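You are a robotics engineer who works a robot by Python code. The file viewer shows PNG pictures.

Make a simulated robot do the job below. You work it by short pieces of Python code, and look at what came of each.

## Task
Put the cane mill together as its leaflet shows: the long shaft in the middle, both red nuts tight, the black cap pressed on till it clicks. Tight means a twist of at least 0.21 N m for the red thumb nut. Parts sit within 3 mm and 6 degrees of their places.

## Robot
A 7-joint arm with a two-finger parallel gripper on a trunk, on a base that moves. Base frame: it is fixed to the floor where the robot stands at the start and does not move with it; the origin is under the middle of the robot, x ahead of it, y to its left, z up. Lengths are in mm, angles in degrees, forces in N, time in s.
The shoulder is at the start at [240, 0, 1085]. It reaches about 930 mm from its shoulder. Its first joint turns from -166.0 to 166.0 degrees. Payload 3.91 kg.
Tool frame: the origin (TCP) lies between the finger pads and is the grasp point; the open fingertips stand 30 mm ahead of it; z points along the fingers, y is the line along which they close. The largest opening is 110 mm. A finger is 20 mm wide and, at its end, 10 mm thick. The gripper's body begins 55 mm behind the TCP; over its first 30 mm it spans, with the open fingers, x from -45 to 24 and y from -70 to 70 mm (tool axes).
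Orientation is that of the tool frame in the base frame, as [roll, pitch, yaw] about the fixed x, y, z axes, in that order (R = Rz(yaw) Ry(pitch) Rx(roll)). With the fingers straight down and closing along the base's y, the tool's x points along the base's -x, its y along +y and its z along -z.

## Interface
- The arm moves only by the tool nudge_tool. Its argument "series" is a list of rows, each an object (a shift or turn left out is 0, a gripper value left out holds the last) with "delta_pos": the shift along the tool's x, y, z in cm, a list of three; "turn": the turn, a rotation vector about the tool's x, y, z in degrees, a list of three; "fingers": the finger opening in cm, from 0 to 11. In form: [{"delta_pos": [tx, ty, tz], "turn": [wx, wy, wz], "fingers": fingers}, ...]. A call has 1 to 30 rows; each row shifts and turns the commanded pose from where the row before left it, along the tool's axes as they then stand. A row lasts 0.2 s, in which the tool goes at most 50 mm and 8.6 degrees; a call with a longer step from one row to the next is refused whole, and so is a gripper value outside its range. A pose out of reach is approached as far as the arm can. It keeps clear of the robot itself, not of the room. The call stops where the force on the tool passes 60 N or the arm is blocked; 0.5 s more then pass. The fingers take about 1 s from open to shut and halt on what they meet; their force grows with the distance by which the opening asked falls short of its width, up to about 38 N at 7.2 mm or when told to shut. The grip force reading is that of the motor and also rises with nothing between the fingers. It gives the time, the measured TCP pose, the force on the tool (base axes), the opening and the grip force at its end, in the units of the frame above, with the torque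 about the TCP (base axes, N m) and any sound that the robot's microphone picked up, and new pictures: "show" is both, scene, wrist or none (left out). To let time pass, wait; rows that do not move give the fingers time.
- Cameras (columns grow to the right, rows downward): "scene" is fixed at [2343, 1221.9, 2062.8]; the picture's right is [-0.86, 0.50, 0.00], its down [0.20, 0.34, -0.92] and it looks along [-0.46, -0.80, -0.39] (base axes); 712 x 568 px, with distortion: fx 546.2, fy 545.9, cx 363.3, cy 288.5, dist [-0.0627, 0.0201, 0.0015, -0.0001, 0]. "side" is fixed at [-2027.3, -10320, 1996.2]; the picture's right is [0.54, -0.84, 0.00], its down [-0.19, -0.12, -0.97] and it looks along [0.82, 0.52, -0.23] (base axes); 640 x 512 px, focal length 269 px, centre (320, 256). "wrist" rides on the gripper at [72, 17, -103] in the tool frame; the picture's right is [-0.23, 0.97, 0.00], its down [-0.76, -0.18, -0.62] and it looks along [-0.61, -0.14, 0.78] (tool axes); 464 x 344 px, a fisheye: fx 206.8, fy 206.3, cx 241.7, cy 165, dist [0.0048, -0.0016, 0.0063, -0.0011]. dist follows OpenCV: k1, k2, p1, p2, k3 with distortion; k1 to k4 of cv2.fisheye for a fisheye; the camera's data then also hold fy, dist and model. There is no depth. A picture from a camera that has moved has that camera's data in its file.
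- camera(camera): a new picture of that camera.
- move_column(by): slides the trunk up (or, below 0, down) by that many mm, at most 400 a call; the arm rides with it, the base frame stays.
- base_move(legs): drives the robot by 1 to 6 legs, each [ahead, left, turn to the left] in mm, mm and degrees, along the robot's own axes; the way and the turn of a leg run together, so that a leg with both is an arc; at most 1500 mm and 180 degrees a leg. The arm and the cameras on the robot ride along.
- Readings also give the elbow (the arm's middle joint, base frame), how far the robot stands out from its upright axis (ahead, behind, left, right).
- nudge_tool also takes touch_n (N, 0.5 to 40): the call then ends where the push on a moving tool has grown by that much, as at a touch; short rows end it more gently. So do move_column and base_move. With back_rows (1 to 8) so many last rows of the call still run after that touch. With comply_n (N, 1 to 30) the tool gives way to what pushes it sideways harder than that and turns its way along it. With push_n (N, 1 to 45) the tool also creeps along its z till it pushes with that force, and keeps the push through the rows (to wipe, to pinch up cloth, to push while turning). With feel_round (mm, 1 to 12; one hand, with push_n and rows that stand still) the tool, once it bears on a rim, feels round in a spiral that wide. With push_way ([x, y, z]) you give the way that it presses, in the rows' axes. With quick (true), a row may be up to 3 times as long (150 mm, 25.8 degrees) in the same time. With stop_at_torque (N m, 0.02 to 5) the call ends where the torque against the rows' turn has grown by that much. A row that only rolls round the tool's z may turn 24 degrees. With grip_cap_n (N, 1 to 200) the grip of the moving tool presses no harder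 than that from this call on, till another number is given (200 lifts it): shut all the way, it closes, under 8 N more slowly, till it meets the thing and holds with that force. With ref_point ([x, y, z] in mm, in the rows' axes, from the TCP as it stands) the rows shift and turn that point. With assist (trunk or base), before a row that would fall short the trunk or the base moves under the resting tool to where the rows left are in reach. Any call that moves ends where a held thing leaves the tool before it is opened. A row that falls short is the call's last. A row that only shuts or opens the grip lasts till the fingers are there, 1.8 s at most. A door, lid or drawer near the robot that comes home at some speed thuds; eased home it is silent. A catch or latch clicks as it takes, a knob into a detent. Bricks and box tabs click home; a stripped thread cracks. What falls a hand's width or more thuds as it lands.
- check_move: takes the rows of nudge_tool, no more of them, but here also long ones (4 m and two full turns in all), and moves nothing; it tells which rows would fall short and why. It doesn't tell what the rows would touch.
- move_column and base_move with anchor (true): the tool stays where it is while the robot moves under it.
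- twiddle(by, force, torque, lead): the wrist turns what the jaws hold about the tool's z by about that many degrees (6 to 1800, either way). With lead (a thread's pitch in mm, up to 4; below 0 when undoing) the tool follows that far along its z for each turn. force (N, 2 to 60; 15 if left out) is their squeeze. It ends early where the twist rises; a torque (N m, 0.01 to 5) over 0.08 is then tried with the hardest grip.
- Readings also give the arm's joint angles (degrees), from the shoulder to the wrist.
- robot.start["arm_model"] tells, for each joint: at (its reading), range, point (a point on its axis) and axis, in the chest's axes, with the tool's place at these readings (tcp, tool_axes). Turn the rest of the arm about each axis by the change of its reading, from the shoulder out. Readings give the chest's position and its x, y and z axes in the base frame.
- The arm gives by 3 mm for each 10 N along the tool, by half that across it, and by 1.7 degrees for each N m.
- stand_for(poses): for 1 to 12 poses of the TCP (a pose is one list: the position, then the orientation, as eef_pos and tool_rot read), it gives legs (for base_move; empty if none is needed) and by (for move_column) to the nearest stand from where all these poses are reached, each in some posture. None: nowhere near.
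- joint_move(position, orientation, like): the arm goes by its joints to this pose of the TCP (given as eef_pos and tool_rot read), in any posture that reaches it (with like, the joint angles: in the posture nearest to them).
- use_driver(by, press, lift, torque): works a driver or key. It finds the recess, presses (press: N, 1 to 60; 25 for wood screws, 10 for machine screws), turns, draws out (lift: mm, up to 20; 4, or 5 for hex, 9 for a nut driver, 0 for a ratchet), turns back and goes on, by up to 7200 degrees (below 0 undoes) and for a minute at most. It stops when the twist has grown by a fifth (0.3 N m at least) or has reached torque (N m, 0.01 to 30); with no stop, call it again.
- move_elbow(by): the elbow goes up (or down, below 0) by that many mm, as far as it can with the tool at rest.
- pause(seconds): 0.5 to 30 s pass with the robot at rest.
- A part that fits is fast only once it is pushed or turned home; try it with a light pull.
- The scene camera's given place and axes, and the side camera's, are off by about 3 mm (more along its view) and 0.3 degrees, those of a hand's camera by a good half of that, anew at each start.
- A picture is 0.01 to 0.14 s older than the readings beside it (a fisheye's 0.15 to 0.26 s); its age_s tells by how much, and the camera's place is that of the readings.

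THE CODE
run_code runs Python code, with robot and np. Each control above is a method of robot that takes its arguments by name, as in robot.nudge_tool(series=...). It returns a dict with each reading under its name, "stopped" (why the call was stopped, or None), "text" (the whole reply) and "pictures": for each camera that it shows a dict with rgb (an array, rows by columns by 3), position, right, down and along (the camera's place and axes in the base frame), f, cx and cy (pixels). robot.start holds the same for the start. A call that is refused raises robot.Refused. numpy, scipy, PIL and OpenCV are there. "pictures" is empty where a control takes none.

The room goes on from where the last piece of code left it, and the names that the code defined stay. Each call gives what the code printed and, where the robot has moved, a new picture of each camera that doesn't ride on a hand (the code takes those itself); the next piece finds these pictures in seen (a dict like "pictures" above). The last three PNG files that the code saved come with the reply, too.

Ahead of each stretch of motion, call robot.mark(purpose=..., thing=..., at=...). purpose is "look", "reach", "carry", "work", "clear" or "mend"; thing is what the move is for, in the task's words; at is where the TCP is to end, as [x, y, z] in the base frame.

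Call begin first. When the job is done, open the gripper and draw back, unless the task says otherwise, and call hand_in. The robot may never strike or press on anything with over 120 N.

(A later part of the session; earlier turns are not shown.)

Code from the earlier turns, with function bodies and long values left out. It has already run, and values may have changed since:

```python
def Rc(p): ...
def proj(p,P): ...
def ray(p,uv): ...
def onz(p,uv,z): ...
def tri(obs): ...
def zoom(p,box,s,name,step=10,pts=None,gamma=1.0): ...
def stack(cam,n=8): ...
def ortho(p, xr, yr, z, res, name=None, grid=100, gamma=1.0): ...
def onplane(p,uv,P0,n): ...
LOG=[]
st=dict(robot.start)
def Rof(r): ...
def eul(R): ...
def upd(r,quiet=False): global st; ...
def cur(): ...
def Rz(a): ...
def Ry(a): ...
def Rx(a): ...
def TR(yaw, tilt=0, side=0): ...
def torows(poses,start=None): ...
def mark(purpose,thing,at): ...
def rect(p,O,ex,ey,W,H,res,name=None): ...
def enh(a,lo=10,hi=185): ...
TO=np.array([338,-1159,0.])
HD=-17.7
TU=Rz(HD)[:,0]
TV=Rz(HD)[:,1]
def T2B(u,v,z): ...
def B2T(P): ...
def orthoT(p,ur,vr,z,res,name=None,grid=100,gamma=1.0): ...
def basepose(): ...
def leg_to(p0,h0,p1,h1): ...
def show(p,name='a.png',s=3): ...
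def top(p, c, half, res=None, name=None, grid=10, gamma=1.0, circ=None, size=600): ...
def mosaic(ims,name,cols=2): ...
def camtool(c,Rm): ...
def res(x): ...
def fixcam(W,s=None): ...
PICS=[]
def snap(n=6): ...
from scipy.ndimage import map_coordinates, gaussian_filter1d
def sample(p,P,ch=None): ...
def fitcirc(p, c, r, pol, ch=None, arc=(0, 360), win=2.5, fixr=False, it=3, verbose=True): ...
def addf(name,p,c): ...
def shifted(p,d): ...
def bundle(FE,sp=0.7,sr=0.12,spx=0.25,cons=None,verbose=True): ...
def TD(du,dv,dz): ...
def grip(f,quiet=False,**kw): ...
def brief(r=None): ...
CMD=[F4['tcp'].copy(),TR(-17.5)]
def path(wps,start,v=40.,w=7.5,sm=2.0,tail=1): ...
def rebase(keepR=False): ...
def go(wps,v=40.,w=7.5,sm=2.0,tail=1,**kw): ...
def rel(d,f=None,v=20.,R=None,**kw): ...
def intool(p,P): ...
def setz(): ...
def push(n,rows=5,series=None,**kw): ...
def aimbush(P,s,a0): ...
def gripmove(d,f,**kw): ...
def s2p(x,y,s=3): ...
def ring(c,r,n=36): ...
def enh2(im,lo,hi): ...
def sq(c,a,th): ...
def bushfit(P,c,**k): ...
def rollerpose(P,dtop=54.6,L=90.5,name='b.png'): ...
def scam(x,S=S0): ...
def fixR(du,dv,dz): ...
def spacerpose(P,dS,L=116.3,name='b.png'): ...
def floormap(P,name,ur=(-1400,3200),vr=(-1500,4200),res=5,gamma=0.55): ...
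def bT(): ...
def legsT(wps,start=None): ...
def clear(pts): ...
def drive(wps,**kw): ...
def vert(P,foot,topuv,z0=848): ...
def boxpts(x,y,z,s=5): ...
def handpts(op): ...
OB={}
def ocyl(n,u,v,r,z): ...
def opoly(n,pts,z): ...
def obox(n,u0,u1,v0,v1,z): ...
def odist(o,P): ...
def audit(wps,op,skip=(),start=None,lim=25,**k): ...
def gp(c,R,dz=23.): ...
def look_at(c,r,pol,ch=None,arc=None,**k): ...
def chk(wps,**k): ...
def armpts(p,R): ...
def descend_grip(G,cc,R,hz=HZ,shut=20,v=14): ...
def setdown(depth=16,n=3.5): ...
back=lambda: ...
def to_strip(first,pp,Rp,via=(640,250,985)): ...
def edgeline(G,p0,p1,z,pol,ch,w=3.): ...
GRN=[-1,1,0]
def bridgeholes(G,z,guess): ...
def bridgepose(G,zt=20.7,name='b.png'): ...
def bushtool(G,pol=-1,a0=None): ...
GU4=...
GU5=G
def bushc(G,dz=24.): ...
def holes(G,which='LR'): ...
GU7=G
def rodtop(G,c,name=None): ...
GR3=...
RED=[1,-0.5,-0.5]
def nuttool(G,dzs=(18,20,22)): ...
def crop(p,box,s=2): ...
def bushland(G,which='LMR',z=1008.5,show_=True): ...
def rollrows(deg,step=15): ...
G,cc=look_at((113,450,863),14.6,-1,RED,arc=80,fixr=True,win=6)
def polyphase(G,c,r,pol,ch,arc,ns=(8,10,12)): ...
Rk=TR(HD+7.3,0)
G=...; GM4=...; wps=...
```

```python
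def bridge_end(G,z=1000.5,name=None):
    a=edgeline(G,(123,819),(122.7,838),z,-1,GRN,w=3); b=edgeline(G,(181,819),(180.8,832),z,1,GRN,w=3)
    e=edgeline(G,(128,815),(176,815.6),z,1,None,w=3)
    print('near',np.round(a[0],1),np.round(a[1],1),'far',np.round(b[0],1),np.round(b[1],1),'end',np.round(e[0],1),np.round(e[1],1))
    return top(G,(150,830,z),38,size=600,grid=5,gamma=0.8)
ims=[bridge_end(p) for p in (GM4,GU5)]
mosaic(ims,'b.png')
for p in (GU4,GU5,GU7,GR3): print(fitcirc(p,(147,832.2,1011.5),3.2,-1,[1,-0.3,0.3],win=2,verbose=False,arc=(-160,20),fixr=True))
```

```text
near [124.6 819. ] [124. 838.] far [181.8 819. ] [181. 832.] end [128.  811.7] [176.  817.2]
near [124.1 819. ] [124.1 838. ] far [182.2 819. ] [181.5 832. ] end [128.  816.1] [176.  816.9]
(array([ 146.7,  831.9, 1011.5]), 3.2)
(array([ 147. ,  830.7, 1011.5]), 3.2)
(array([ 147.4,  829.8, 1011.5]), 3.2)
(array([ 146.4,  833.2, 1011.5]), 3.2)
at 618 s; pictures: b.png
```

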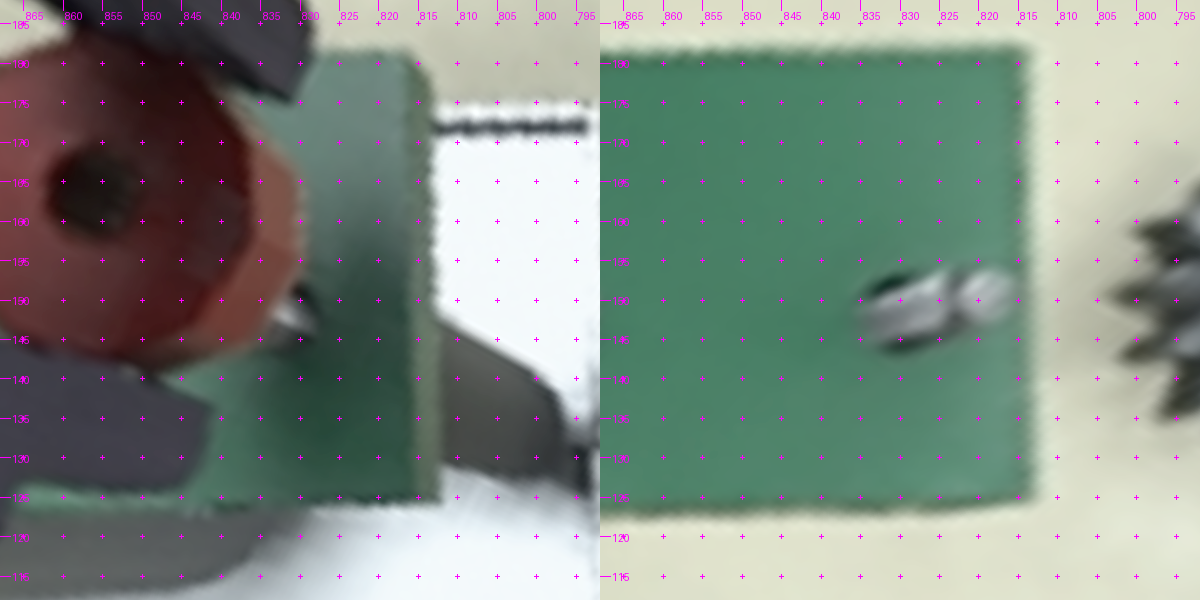

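```python
p0=CMD[0].copy()
r=go([(p0+TD(-2.6,1.5,-10),None,None,4),(p0+TD(-2.6,1.5,-17),None,None,3.5)],sm=0,tail=1,touch_n=5)
G=snap(); show(G); GM5=G; print(B2T(G['tcp'])); nuttool(G,(20.5,))
bridge_end(G).save('b.png')
print(np.degrees(np.array([G['R'][:,2]@TU,G['R'][:,2]@TV])))
```

```text
t 619.0 T [ 146.3  832.6 1048.2] rot [179.7, 0.2, -122.9] F [-0.8  0.4 -0.5] M [0.03, 0.05, 0.04] open 28.8 grip 33.3 stop None q [6.3, 96.5, -81.8, 105.7, -81.3, 95.7, -154.8] elbow [ 175.4  473.6 1210.7]
   err [ 2.4 -0.9 -0.8] [ 0.3  0.2 -0.2]
[ 146.9  831.9 1049.1]
20.5 [ 147.8  834.1 1028.6] 14.33 hole [ 147.5  833.7 1028.6] 4.32 [-1.9 -0.3 20.5]
near [123.9 819. ] [122.5 838. ] far [180.5 819. ] [179.4 832. ] end [128.  815.6] [176.  814.6]
[-0.2  0.3]
at 619 s; pictures: scene, side, a.png, b.png
```

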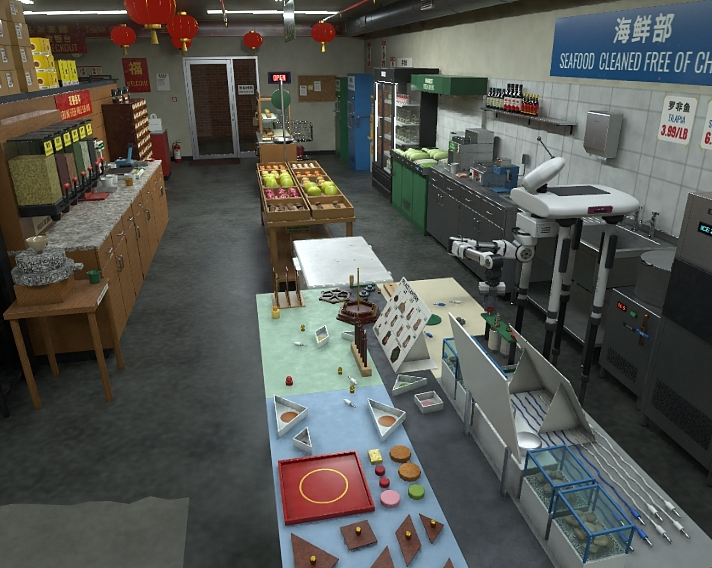

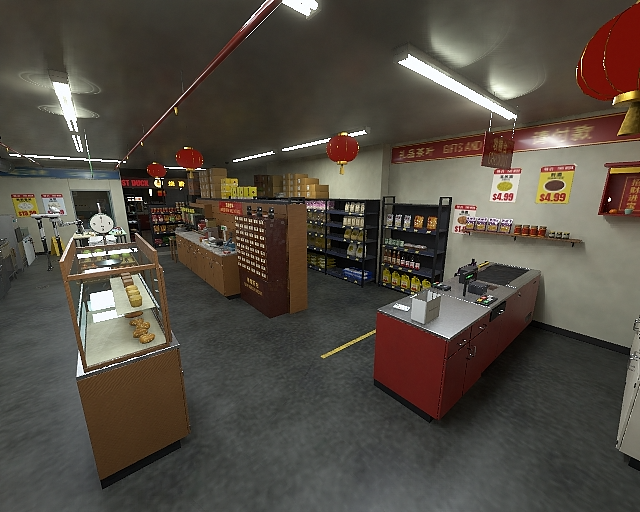

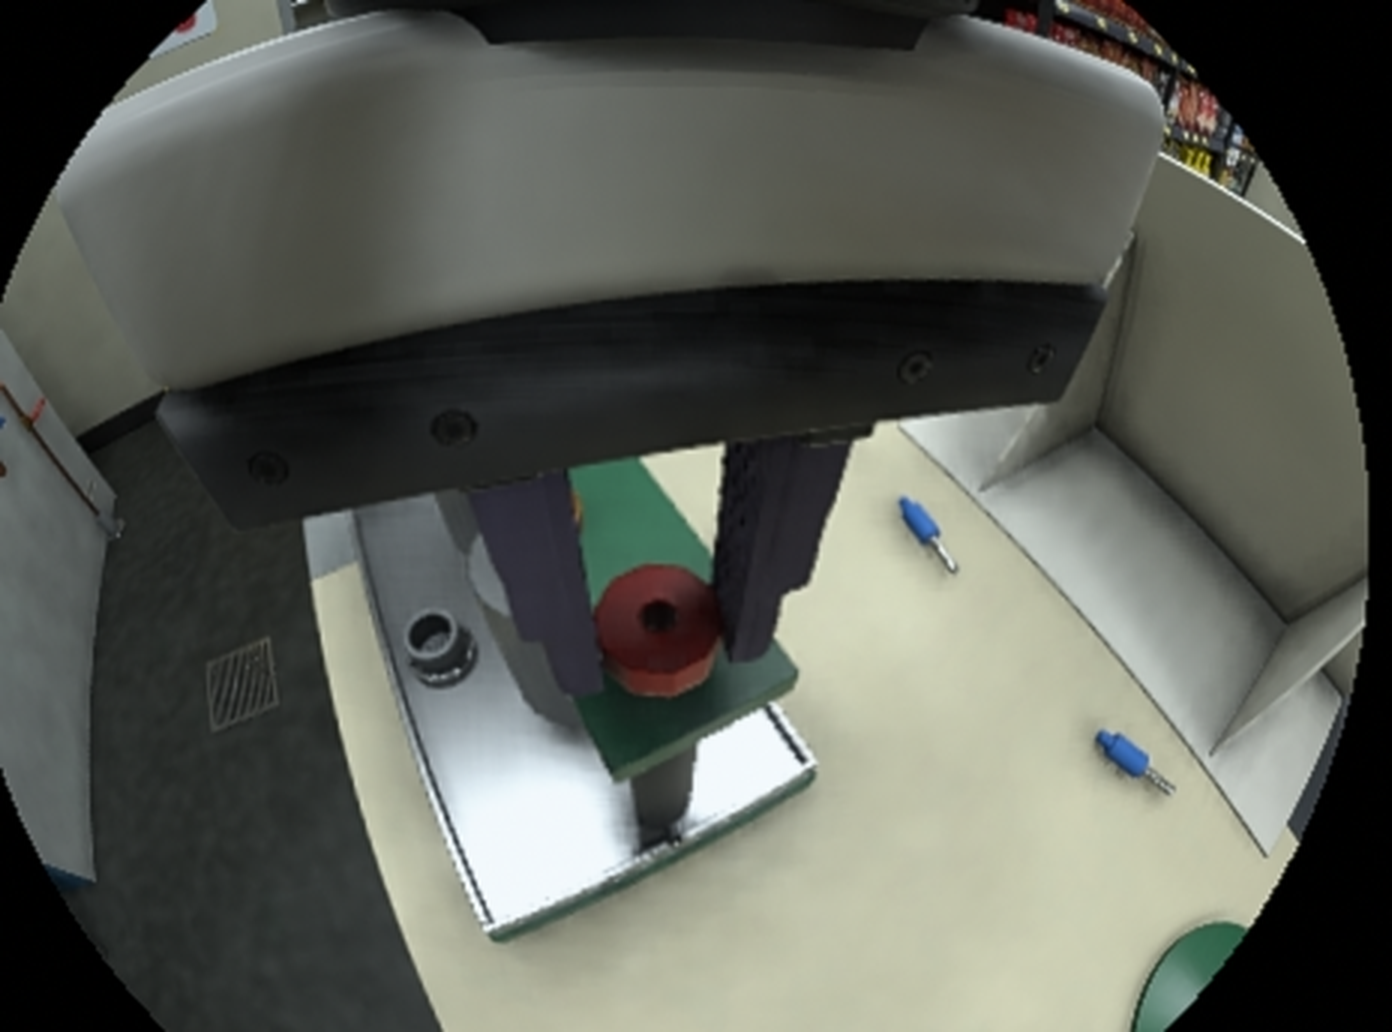

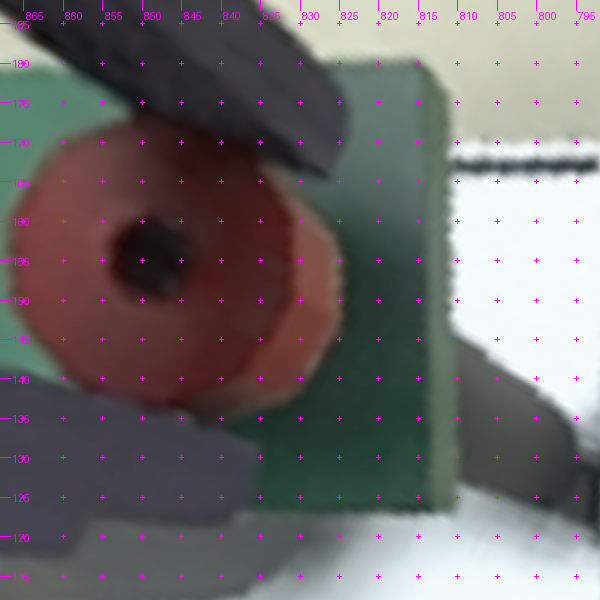

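```python
import inspect
print(B2T(CMD[0]), st['eef_pos'] if 'eef_pos' in st else st.keys())
```

```text
[ 143.9  833.5 1049. ] [730.5, -410.3, 1048.2]
at 619 s; pictures: none, as the robot has not moved
```

```python
G=snap(); show(G,'a.png',2)
print(B2T(G['tcp']))
```

```text
[ 146.9  831.9 1049.1]
at 619 s; pictures: a.png
```

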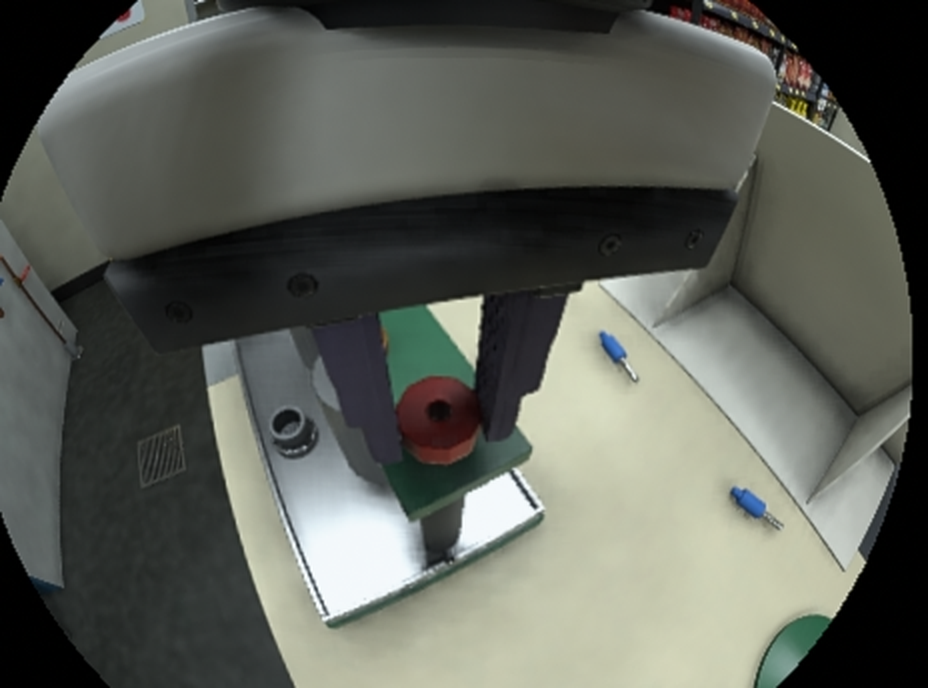

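```python
print(B2T(st['eef_pos']))
nuttool(G,(19,20.5,22)); bridge_end(G).save('b.png')
p0=CMD[0].copy()
mark('carry','red nut',G['tcp']+TD(-1.2,-2.3,-7))
r=go([(p0+TD(-1.2,-2.3,-2),None,None,2)],sm=0,tail=1)
G=snap(); print(B2T(G['tcp'])); nuttool(G,(19,20.5,22)); bridge_end(G).save('b.png'); show(G,'a.png',2)
```

```text
[ 146.3  832.6 1048.2]
19 [ 147.4  833.3 1030.1] 14.18 hole [ 147.1  832.9 1030.1] 4.24 [-1.1 -0.1 19. ]
20.5 [ 147.8  834.1 1028.6] 14.35 hole [ 147.5  833.8 1028.6] 4.29 [-1.9 -0.2 20.5]
22 [ 148.2  834.9 1027.1] 14.56 hole [ 147.9  834.6 1027.1] 4.34 [-2.8 -0.4 22. ]
near [123.8 819. ] [122.2 838. ] far [180.3 819. ] [180.5 832. ] end [128.  815.5] [176.  814.6]
t 619.7 T [ 145.1  830.  1047.6] rot [179.7, 0.2, -122.9] F [ 0.3 -0.4  0.3] M [-0.02, 0.0, 0.0] open 28.8 grip 33.1 stop None q [6.7, 96.4, -81.9, 106.2, -81.3, 95.6, -154.6] elbow [ 175.5  469.5 1212. ]
   err [ 2.4 -1.2  0.6] [ 0.3  0.2 -0.2]
[ 145.3  830.1 1048.5]
19 [ 145.8  831.4 1029.5] 14.26 hole [ 145.6  830.9 1029.5] 4.34 [-0.8 -0.1 19. ]
20.5 [ 146.2  832.2 1028. ] 14.45 hole [ 146.   831.7 1028. ] 4.4 [-1.7 -0.3 20.5]
22 [ 146.6  833.  1026.5] 14.61 hole [ 146.4  832.6 1026.5] 4.45 [-2.6 -0.5 22. ]
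near [123.2 819. ] [122.1 838. ] far [181.5 819. ] [178.2 832. ] end [128.  816.2] [176. 815.]
at 620 s; pictures: scene, side, b.png, a.png
```

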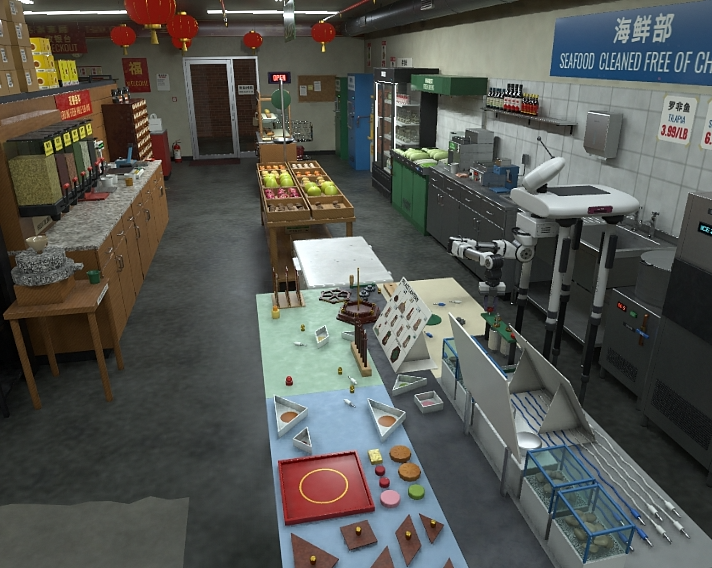

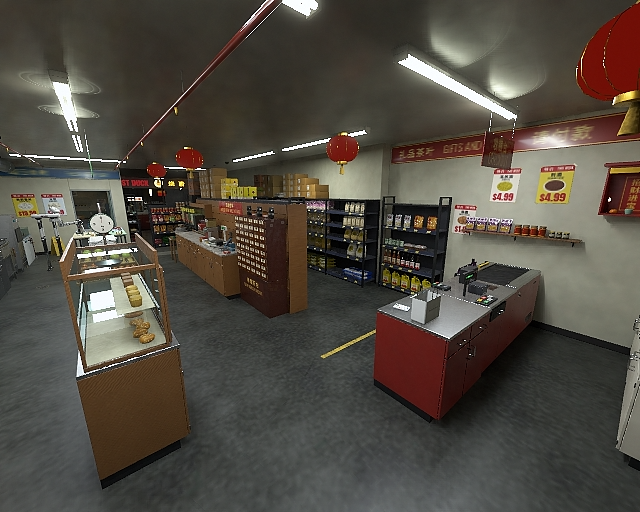

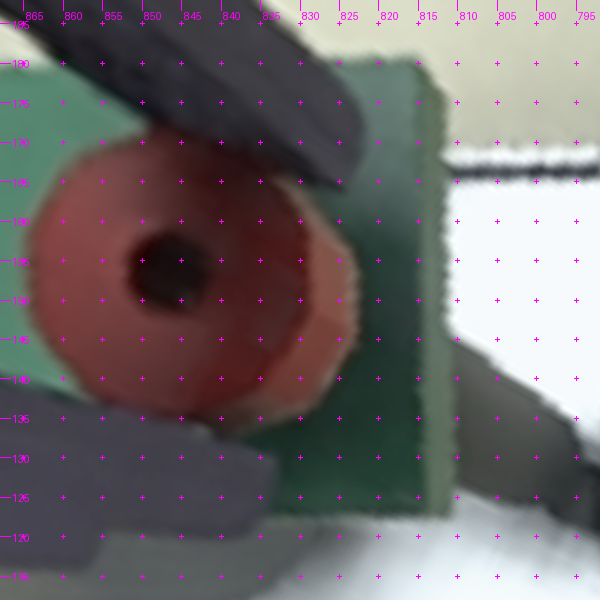

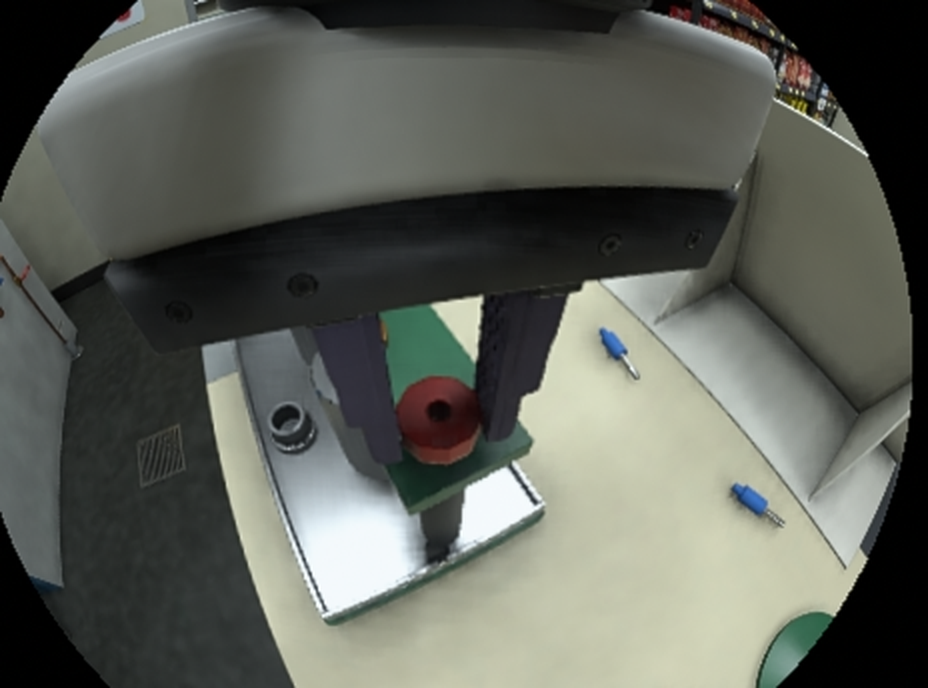

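```python
p0=CMD[0].copy()
r=go([(p0+TD(0.2,-0.3,-10),None,None,2)],sm=0,tail=1,touch_n=5)
if r['stopped']: setz()
G=snap(); print(B2T(G['tcp'])); nuttool(G,(19,20.5,22)); show(G,'a.png',2)
```

```text
>> stopped in row 5: the force on the tool changed by as much as was asked; the commanded pose now lies on the row's line, as far along as the tool got
STOPPED stopped in row 5: the force on the tool changed by as much as was asked; the commanded pose now lies on the row's line, as far along as the tool got
t 621.2 T [ 145.   830.  1045.1] rot [179.7, 0.2, -122.9] F [ 0.8 -0.4  1.3] M [-0.02, -0.01, -0.02] open 28.8 grip 33.1 stop stopped in row 5: the force on the tool changed by as much as was asked; the commanded pose now lies on the row's line, as far along as the tool got q [6.9, 96.2, -82.1, 106.5, -81.6, 95.4, -154.6] elbow [ 175.7  470.4 1208.9]
   err [ 2.1 -0.9  8.1] [ 0.3  0.2 -0.2]
[ 145.3  829.  1045.2]
19 [ 145.8  830.3 1026.2] 14.26 hole [ 145.6  829.8 1026.2] 4.41 [-0.8 -0.2 19. ]
20.5 [ 146.2  831.1 1024.7] 14.44 hole [ 146.   830.6 1024.7] 4.47 [-1.7 -0.4 20.5]
22 [ 146.7  831.9 1023.2] 14.61 hole [ 146.5  831.4 1023.2] 4.52 [-2.6 -0.6 22. ]
at 621 s; pictures: scene, side, a.png
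```

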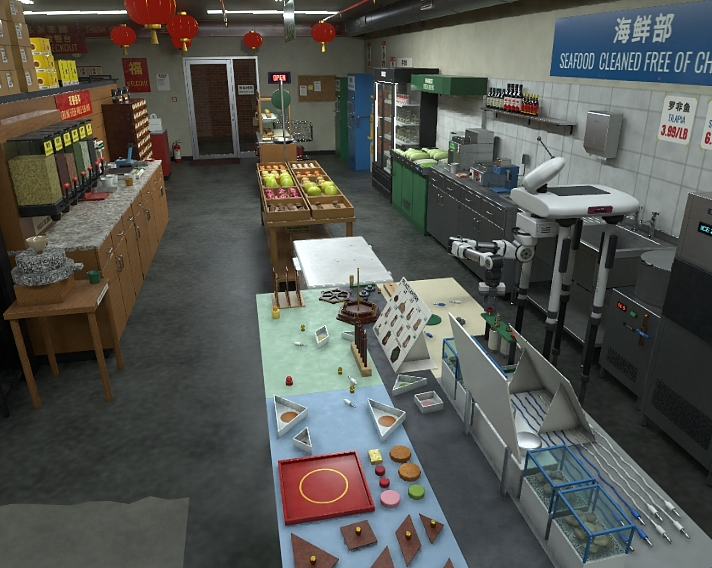

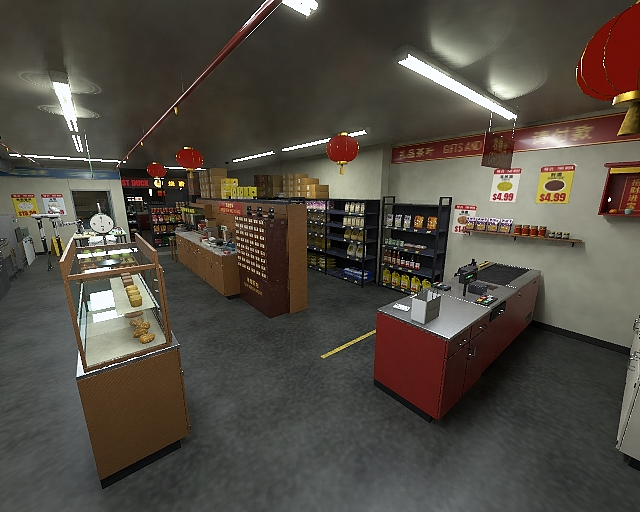

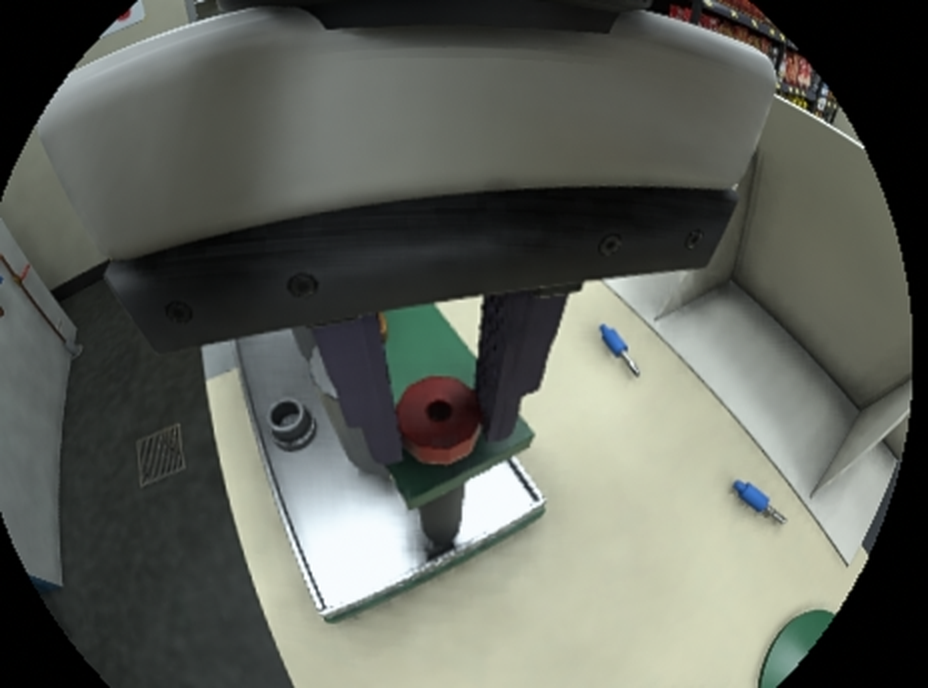

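```python
G=snap(10); GM6=G
im=bridge_end(G); im.save('b.png')
print(B2T(G['tcp']), B2T(G['position']))
top(G,(150,830,1024.7),30,name='c.png',grid=5,gamma=0.6)
for l in LOG[-40:]:
    if 'eef_pos' in l: print(round(l['clock'],1),B2T(l['eef_pos']),l['wrist_force'],l['ft_torque'],l['opening'],str(l['stopped'])[:30])
```

```text
near [123. 819.] [124.3 838. ] far [181.9 819. ] [178.7 832. ] end [128. 816.] [176.  815.3]
[ 145.3  829.  1045.2] [ 112.8  764.  1147.3]
428.5 [505.8 290.9 892.3] [0.0, 0.1, 0.0] [-0.01, -0.02, -0.02] 41.9 None
430.0 [504.6 291.4 889.9] [-0.3, 0.3, 2.3] [0.02, 0.01, -0.03] 28.9 None
435.6 [ 168.2  948.3 1121. ] [0.5, -1.0, -0.9] [-0.02, 0.0, 0.0] 28.9 None
439.4 [ 163.9  953.  1057.4] [0.6, -1.2, 0.1] [-0.01, -0.03, 0.0] 28.9 None
440.8 [ 165.6  951.2 1046.4] [0.7, 0.5, -0.7] [0.02, -0.01, 0.01] 28.9 None
443.2 [ 164.9  951.2 1033. ] [0.4, 0.7, 0.8] [0.01, 0.01, -0.02] 28.9 stopped in row 9: the force on
443.9 [ 165.   951.3 1032.9] [-0.4, -0.1, 0.4] [0.04, -0.02, 0.0] 41.9 None
450.0 [496.4 231.1 921.2] [-0.3, 0.3, 0.1] [-0.01, -0.01, -0.03] 41.9 None
451.5 [501.4 233.  890.8] [-0.3, 0.2, 0.2] [0.0, -0.02, 0.01] 41.9 None
452.5 [501.5 231.6 889.8] [-1.1, 0.1, -0.8] [0.06, 0.0, 0.0] 28.4 None
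458.9 [ 137.9 1002.2 1095.4] [0.0, 0.3, -0.4] [0.06, 0.02, 0.0] 28.4 None
459.1 [ 137.8 1002.  1095.7] [0.4, 0.0, -0.3] [0.0, -0.02, 0.0] 28.4 None
462.0 [ 135.8 1001.7 1046.4] [-0.2, 0.4, -0.1] [-0.01, 0.04, 0.0] 28.4 None
463.9 [ 136.5 1000.9 1032.5] [-0.1, -0.2, 8.5] [-0.05, -0.07, -0.02] 28.4 None
464.6 [ 136.7  999.6 1032.7] [0.4, -1.3, 0.7] [-0.02, -0.02, -0.01] 41.6 None
470.6 [540.6 288.2 919.7] [-0.1, -0.1, -0.3] [-0.01, -0.01, 0.03] 41.6 None
472.1 [546.3 284.5 891.3] [-0.4, 0.6, -0.8] [0.0, -0.01, -0.03] 41.6 None
473.2 [544.2 286.1 889.9] [0.2, -0.1, 0.0] [0.0, 0.02, -0.01] 28.8 None
478.8 [ 138.1  895.8 1096.6] [0.5, 0.2, -0.9] [0.01, -0.01, 0.01] 28.8 None
481.7 [ 137.1  898.8 1045.2] [0.0, -1.6, 0.1] [-0.01, -0.05, -0.03] 28.8 None
483.7 [ 137.3  897.5 1031.5] [1.6, -1.8, 9.5] [-0.04, -0.12, 0.03] 28.8 None
484.4 [ 135.6  898.  1032.3] [0.0, 0.2, 0.5] [0.01, -0.02, 0.03] 41.9 None
490.1 [545.2 226.5 923.3] [-0.1, 0.4, -0.3] [0.01, -0.02, 0.01] 41.9 None
491.9 [544.7 225.8 885.5] [0.2, 0.1, 0.3] [0.01, 0.01, 0.0] 41.9 None
493.0 [545.7 226.7 882.5] [-0.3, 0.2, 0.7] [-0.04, 0.0, -0.01] 26.8 None
499.5 [ 147.9 1067.6 1062.7] [-0.5, 0.6, -0.3] [0.03, -0.06, 0.03] 27.0 None
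500.9 [ 144.7 1066.8 1048.6] [-0.6, 0.3, -0.5] [-0.01, -0.02, 0.05] 27.0 None
503.0 [ 144.4 1068.5 1040.8] [1.0, -0.3, 0.0] [0.01, 0.0, 0.04] 27.0 stopped in row 8: the force on
505.9 [ 145.8 1067.6 1039.6] [1.9, -1.3, 5.7] [-0.05, 0.01, 0.06] 27.0 None
508.4 [ 144.7 1068.6 1038.2] [-0.4, -1.2, 3.2] [0.15, -0.13, 0.01] 27.0 None
575.3 [ 144.1 1068.2 1035.3] [-0.1, -0.2, -0.5] [0.02, -0.01, -0.04] 42.3 None
604.0 [ 145.  1068.6 1035. ] [-0.4, -0.9, -0.5] [0.03, -0.01, -0.02] 41.8 the twist at the wrist rose to
609.0 [177.4 449.9 936.4] [0.2, -0.3, 1.0] [0.01, 0.02, -0.02] 41.8 None
610.3 [114.4 450.7 937.9] [-0.3, -0.2, 0.0] [0.0, 0.03, 0.0] 41.8 None
612.2 [111.6 452.9 882.2] [0.5, -0.1, 0.0] [-0.01, 0.01, 0.0] 41.8 None
613.8 [111.6 452.9 882.2] [-0.3, -0.5, 1.0] [0.0, 0.04, 0.01] 28.8 None
617.5 [ 149.7  830.4 1067.4] [-0.1, 0.2, 0.2] [0.01, -0.02, 0.0] 28.8 None
619.0 [ 146.3  832.6 1048.2] [-0.6, 0.6, -0.5] [0.03, 0.05, 0.04] 28.8 None
619.7 [ 145.1  830.  1047.6] [0.2, -0.5, 0.3] [-0.02, 0.0, 0.0] 28.8 None
621.2 [ 145.   830.  1045.1] [0.6, -0.6, 1.3] [-0.02, -0.01, -0.02] 28.8 stopped in row 5: the force on
at 621 s; pictures: b.png, c.png
```

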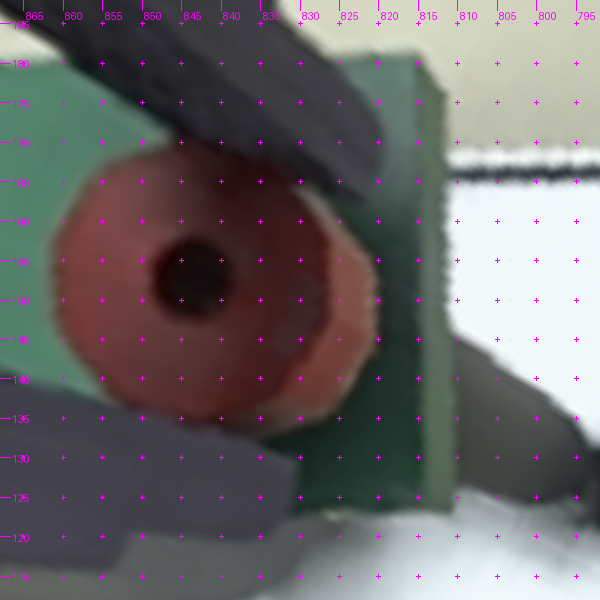

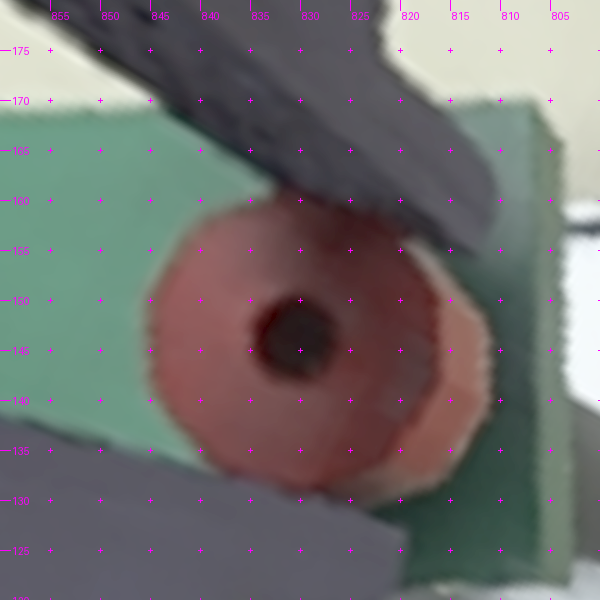

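```python
d=CMD[1].T@TD(0.6,1.7,0)
rows=[{'delta_pos':list(d/10/4)}]*4+[{'delta_pos':[0,0,0]}]*3
r=push(3,series=rows)
G=snap(); print(B2T(G['tcp'])); nuttool(G,(19,20.5,22)); bridge_end(G).save('b.png'); show(G,'a.png',2)
```

```text
>> mean force: [1.15, 0.17, 2.28]
t 622.7 T [ 145.1  831.2 1043.8] rot [179.7, 0.3, -122.9] F [0.6 0.8 2.7] M [0.01, -0.05, -0.01] open 28.8 grip 33.2 stop None q [6.7, 96.1, -82.3, 106.3, -81.8, 95.2, -154.6] elbow [ 176.3  472.4 1208. ]
[ 145.7  830.7 1044. ]
19 [ 146.2  832.1 1025. ] 14.24 hole [ 146.   831.6 1025. ] 4.37 [-0.8 -0.2 19. ]
20.5 [ 146.6  833.  1023.5] 14.42 hole [ 146.4  832.4 1023.5] 4.43 [-1.7 -0.4 20.5]
22 [ 147.   833.8 1022. ] 14.61 hole [ 146.8  833.2 1022. ] 4.48 [-2.6 -0.6 22. ]
near [123.3 819. ] [122.4 838. ] far [181.5 819. ] [181. 832.] end [128.  816.2] [176.  815.5]
at 623 s; pictures: scene, side, b.png, a.png
```

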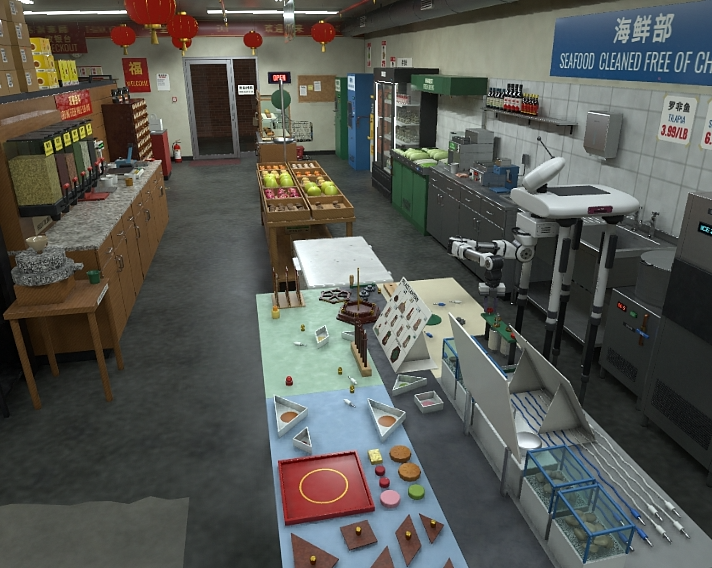

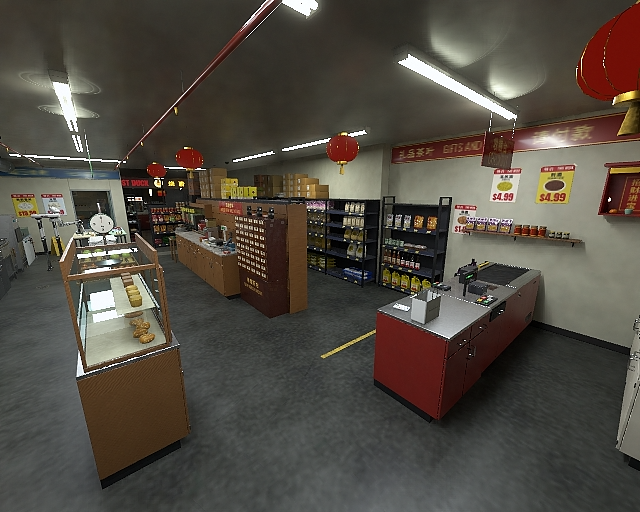

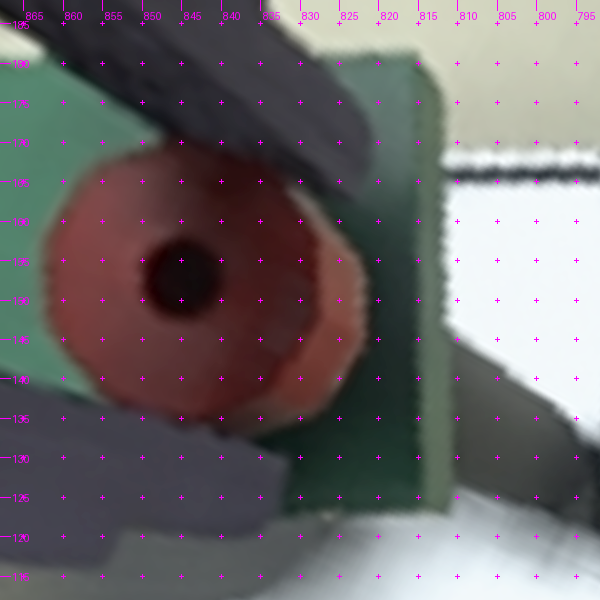

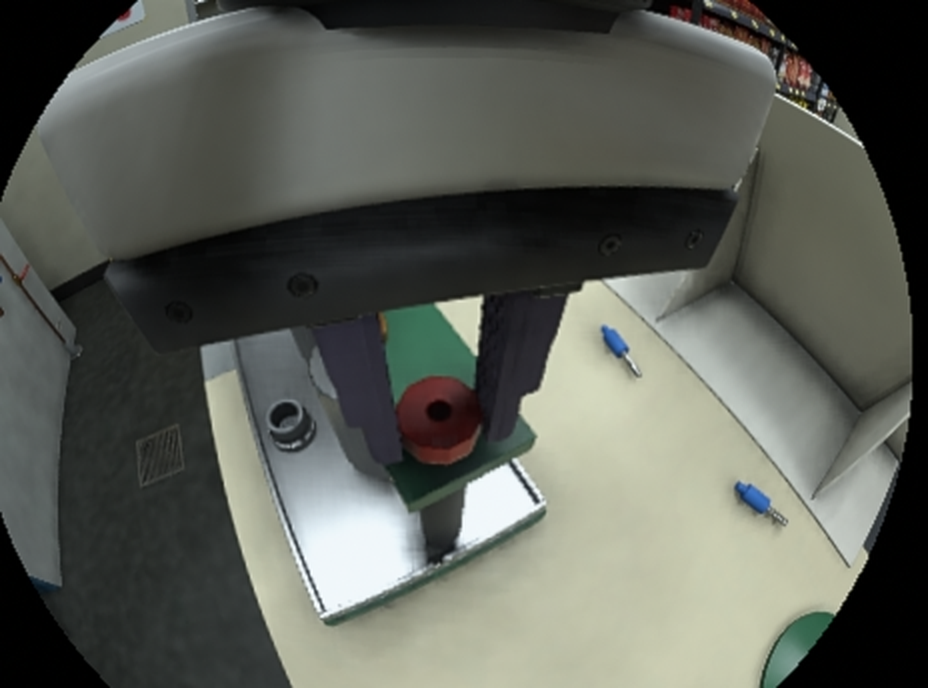

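```python
for i,q in enumerate(PICS):
    t=B2T(q['tcp'])
    if abs(t[0]-145)<6 and abs(t[1]-1068)<6 and 1030<t[2]<1070:
        print(i,t); nuttool(q,(19,20.5))
print('now'); nuttool(G,(19,20.5))
```

```text
124 [ 148.6 1066.8 1063.4]
19 [ 149.1 1067.7 1044.4] 13.93 hole [ 148.8 1067.3 1044.4] 4.33 [-0.5 -0.2 19. ]
20.5 [ 149.7 1068.4 1042.9] 14.09 hole [ 149.4 1068.  1042.9] 4.38 [-1.4 -0.4 20.5]
125 [ 145.  1066.3 1049.3]
19 [ 145.6 1066.6 1030.3] 14.11 hole [ 145.3 1066.6 1030.3] 4.29 [-0.5 -0.  19. ]
20.5 [ 146.2 1067.3 1028.8] 14.3 hole [ 145.9 1067.2 1028.8] 4.35 [-1.4 -0.2 20.5]
126 [ 144.1 1068.2 1041. ]
19 [ 144.8 1068.8 1022. ] 13.94 hole [ 144.4 1068.5 1022. ] 4.26 [-0.5 -0.1 19. ]
20.5 [ 145.4 1069.4 1020.5] 14.12 hole [ 145.  1069.1 1020.5] 4.32 [-1.4 -0.3 20.5]
127 [ 145.4 1067.4 1040.2]
19 [ 145.8 1066.1 1021.2] 13.84 hole [ 145.5 1066.9 1021.2] 4.26 [-0.6 -0.1 19. ]
20.5 [ 146.1 1065.2 1019.7] 14.02 hole [ 145.8 1066.  1019.7] 4.31 [-1.5 -0.3 20.5]
128 [ 144.9 1067.8 1039.1]
19 [ 144.5 1068.9 1020.1] 13.98 hole [ 144.7 1068.3 1020.1] 4.22 [-0.6 -0.1 19. ]
20.5 [ 144.3 1069.8 1018.6] 14.13 hole [ 144.4 1069.2 1018.6] 4.27 [-1.5 -0.3 20.5]
129 [ 144.9 1067.8 1035.7]
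19 [ 144.8 1068.3 1016.7] 14.48 hole [ 144.9 1068.4 1016.7] 4.26 [-0.4 -0.3 19. ]
20.5 [ 144.5 1069.2 1015.2] 14.63 hole [ 144.6 1069.3 1015.2] 4.31 [-1.3 -0.5 20.5]
130 [ 145.1 1068.3 1035.5]
19 [ 144.5 1067.9 1016.5] 14.68 hole [ 144.4 1068.  1016.5] 4.51 [-0.8 -0.1 19. ]
20.5 [ 143.7 1067.5 1015. ] 14.87 hole [ 143.6 1067.7 1015. ] 4.56 [-1.7 -0.3 20.5]
now
19 [ 146.2  832.1 1025. ] 14.24 hole [ 146.   831.6 1025. ] 4.37 [-0.8 -0.2 19. ]
20.5 [ 146.6  833.  1023.5] 14.42 hole [ 146.4  832.4 1023.5] 4.43 [-1.7 -0.4 20.5]
at 623 s; pictures: none, as the robot has not moved
```

```python
r=push(5,rows=4,feel_round=3)
G=snap(); print(B2T(G['tcp'])); nuttool(G,(19,20.5)); bridge_end(G).save('b.png'); show(G,'a.png',2)
```

```text
>> mean force: [1.1, 0.28, 4.35] | the tool went since the first touch: [0.8, 0.5, -3.4] | stopped in row 4: it sank and bears again, or is held from two sides; the commanded pose is now the measured one
t 627.5 T [ 147.2  833.2 1040.2] rot [179.7, -0.1, -122.4] F [ 0.6 -3.2  0.2] M [-0.02, 0.01, -0.01] open 28.8 grip 33.4 stop stopped in row 4: it sank and bears again, or is held from two sides; the commanded pose is now the measured one q [6.3, 96.0, -82.8, 105.9, -81.9, 95.3, -155.2] elbow [ 178.8  476.2 1204.1]
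[ 147.1  831.4 1040.6]
19 [ 147.5  832.5 1021.6] 14.35 hole [ 147.3  832.2 1021.6] 4.28 [-0.9 -0.1 19. ]
20.5 [ 147.9  833.3 1020.1] 14.53 hole [ 147.7  833.  1020.1] 4.34 [-1.8 -0.3 20.5]
near [124.3 819. ] [124.2 838. ] far [182.4 819. ] [181.1 832. ] end [128.  816.6] [176.  812.4]
at 628 s; pictures: scene, side, b.png, a.png
```

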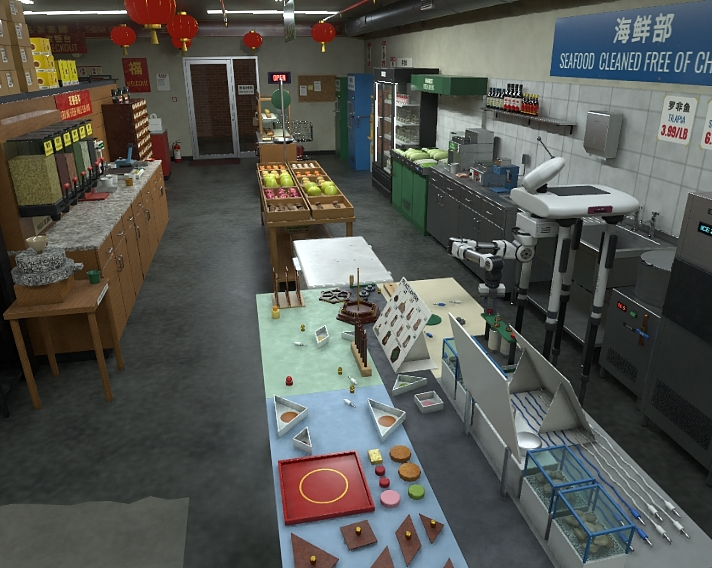

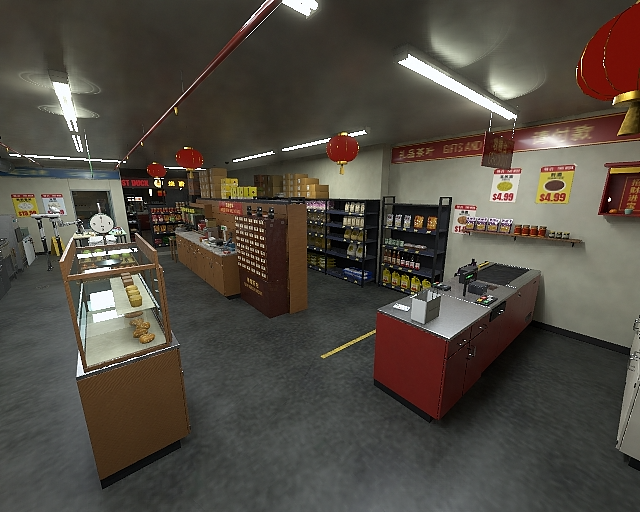

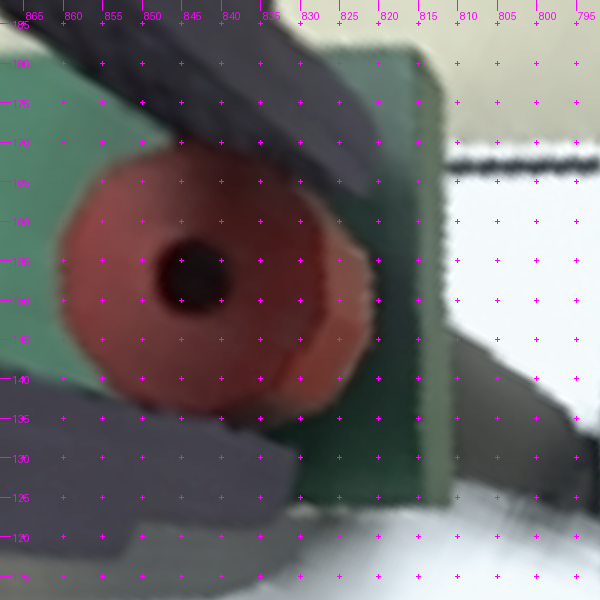

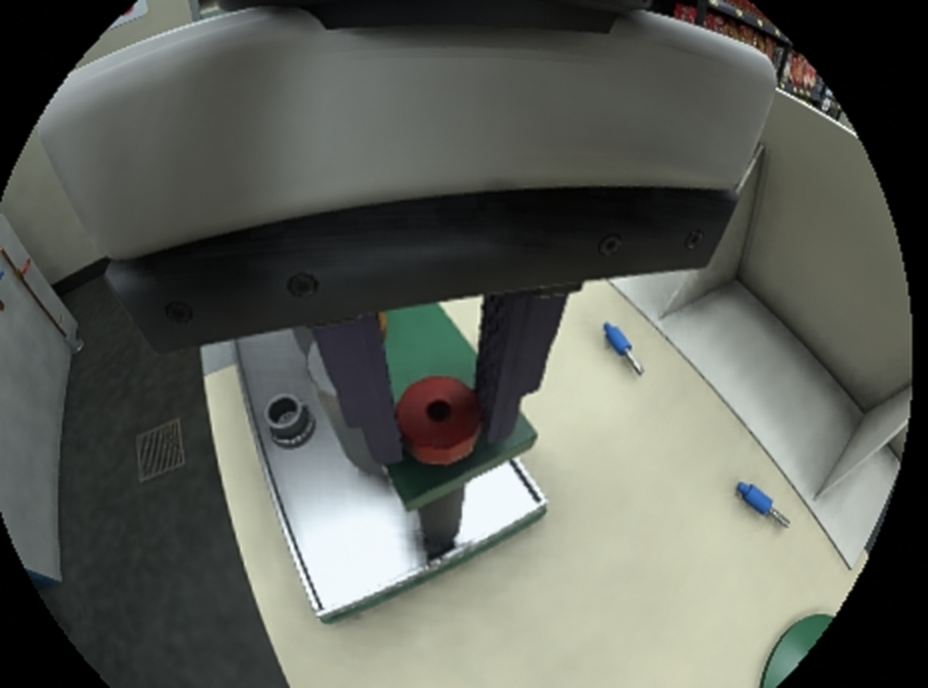

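```python
mark('work','red nut',G['tcp']+TD(0,0,-5))
r=push(4,series=rollrows(312,15),stop_at_torque=0.15)
G=snap(); print(B2T(G['tcp'])); nuttool(G,(19,20.5)); show(G,'a.png',2)
```

```text
t 632.2 T [ 147.2  831.5 1037. ] rot [179.9, 0.2, -74.9] F [-1.6 -3.6  2.4] M [0.13, -0.14, -0.02] open 28.8 grip 33.8 stop None q [4.2, 124.1, -105.5, 106.0, -58.8, 68.4, 147.8] elbow [ 120.6  489.8 1360. ]
[ 146.9  830.9 1038.2]
19 [ 146.4  832.  1019.2] 14.58 hole [ 146.4  832.  1019.2] 4.3 [-1.1 -0.2 19. ]
20.5 [ 146.1  832.8 1017.7] 14.75 hole [ 146.1  832.8 1017.7] 4.35 [-2.  -0.4 20.5]
at 632 s; pictures: scene, side, a.png
```

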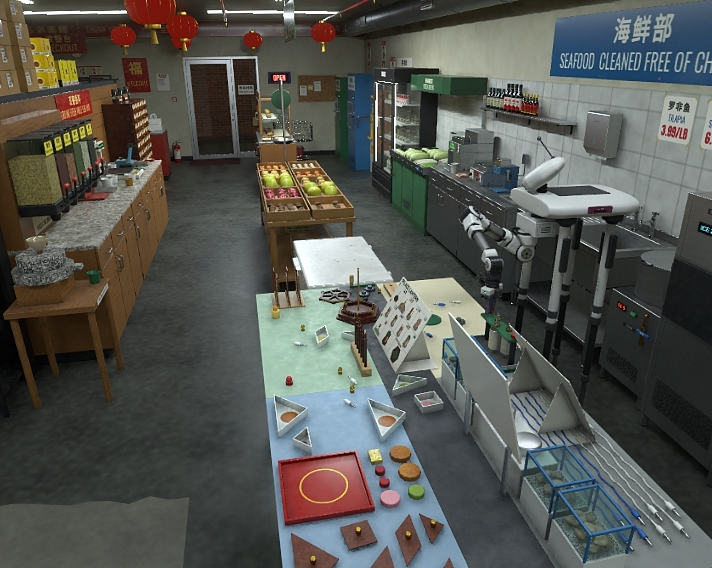

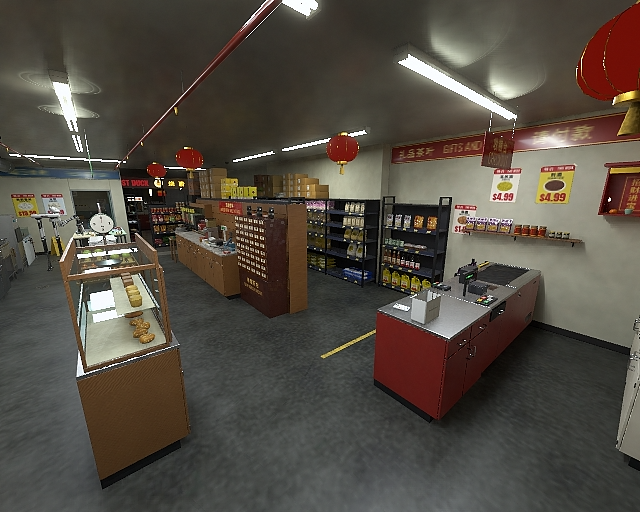

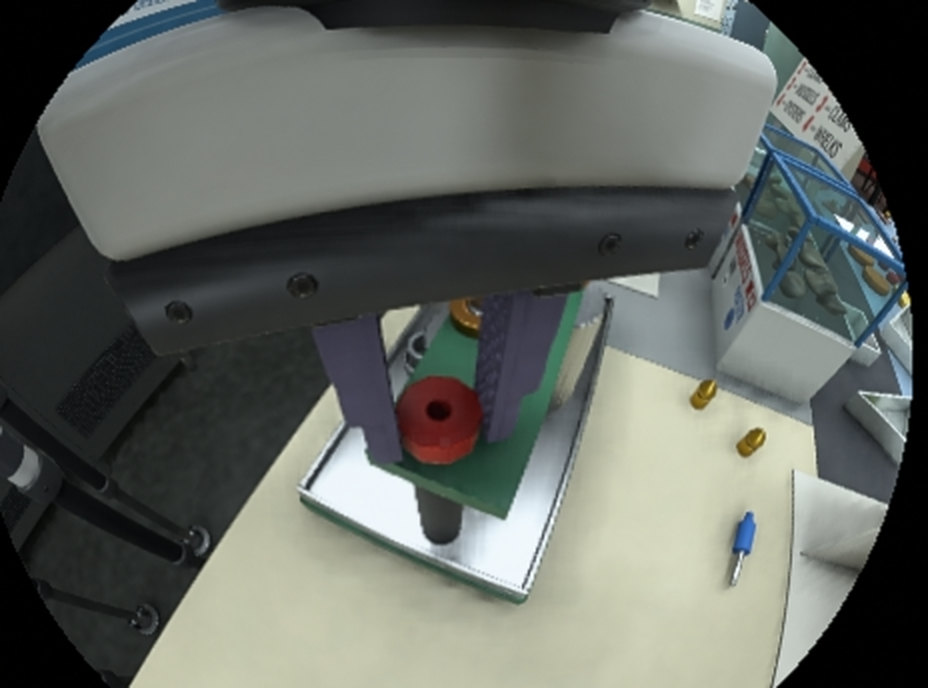

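```python
def stroke(deg=300,shut=2.4,step=20):
    upd(robot.nudge_tool(series=[{'fingers':3.9}]+rollrows(-deg,24)+[{'fingers':shut}]),True); brief()
    r=push(3,series=rollrows(deg,step),stop_at_torque=0.12)
    return r
r=stroke(300)
G=snap(); print(B2T(G['tcp'])); nuttool(G,(19,20.5)); show(G,'a.png',2)
```

```text
t 637.0 T [ 147.4  833.1 1036.9] rot [179.8, -0.3, -134.5] F [0.  0.5 0.1] M [0.03, -0.03, 0.03] open 28.3 grip 22.5 stop None q [5.9, 93.3, -81.2, 105.9, -84.1, 97.6, -142.8] elbow [ 176.2  477.4 1192.9]
t 640.4 T [ 146.7  832.4 1037.1] rot [179.7, 0.3, -74.7] F [-1.5 -0.5  2.7] M [0.01, -0.03, 0.01] open 27.7 grip 21.0 stop None q [6.0, 115.7, -98.5, 106.0, -66.5, 75.7, 151.7] elbow [ 145.7  479.5 1315.2]
[ 146.6  831.5 1037.2]
19 [ 146.1  832.8 1018.2] 14.7 hole [ 146.1  832.8 1018.2] 4.31 [-1.3 -0.4 19. ]
20.5 [ 145.7  833.7 1016.7] 14.87 hole [ 145.8  833.6 1016.7] 4.37 [-2.2 -0.6 20.5]
at 640 s; pictures: scene, side, a.png
```

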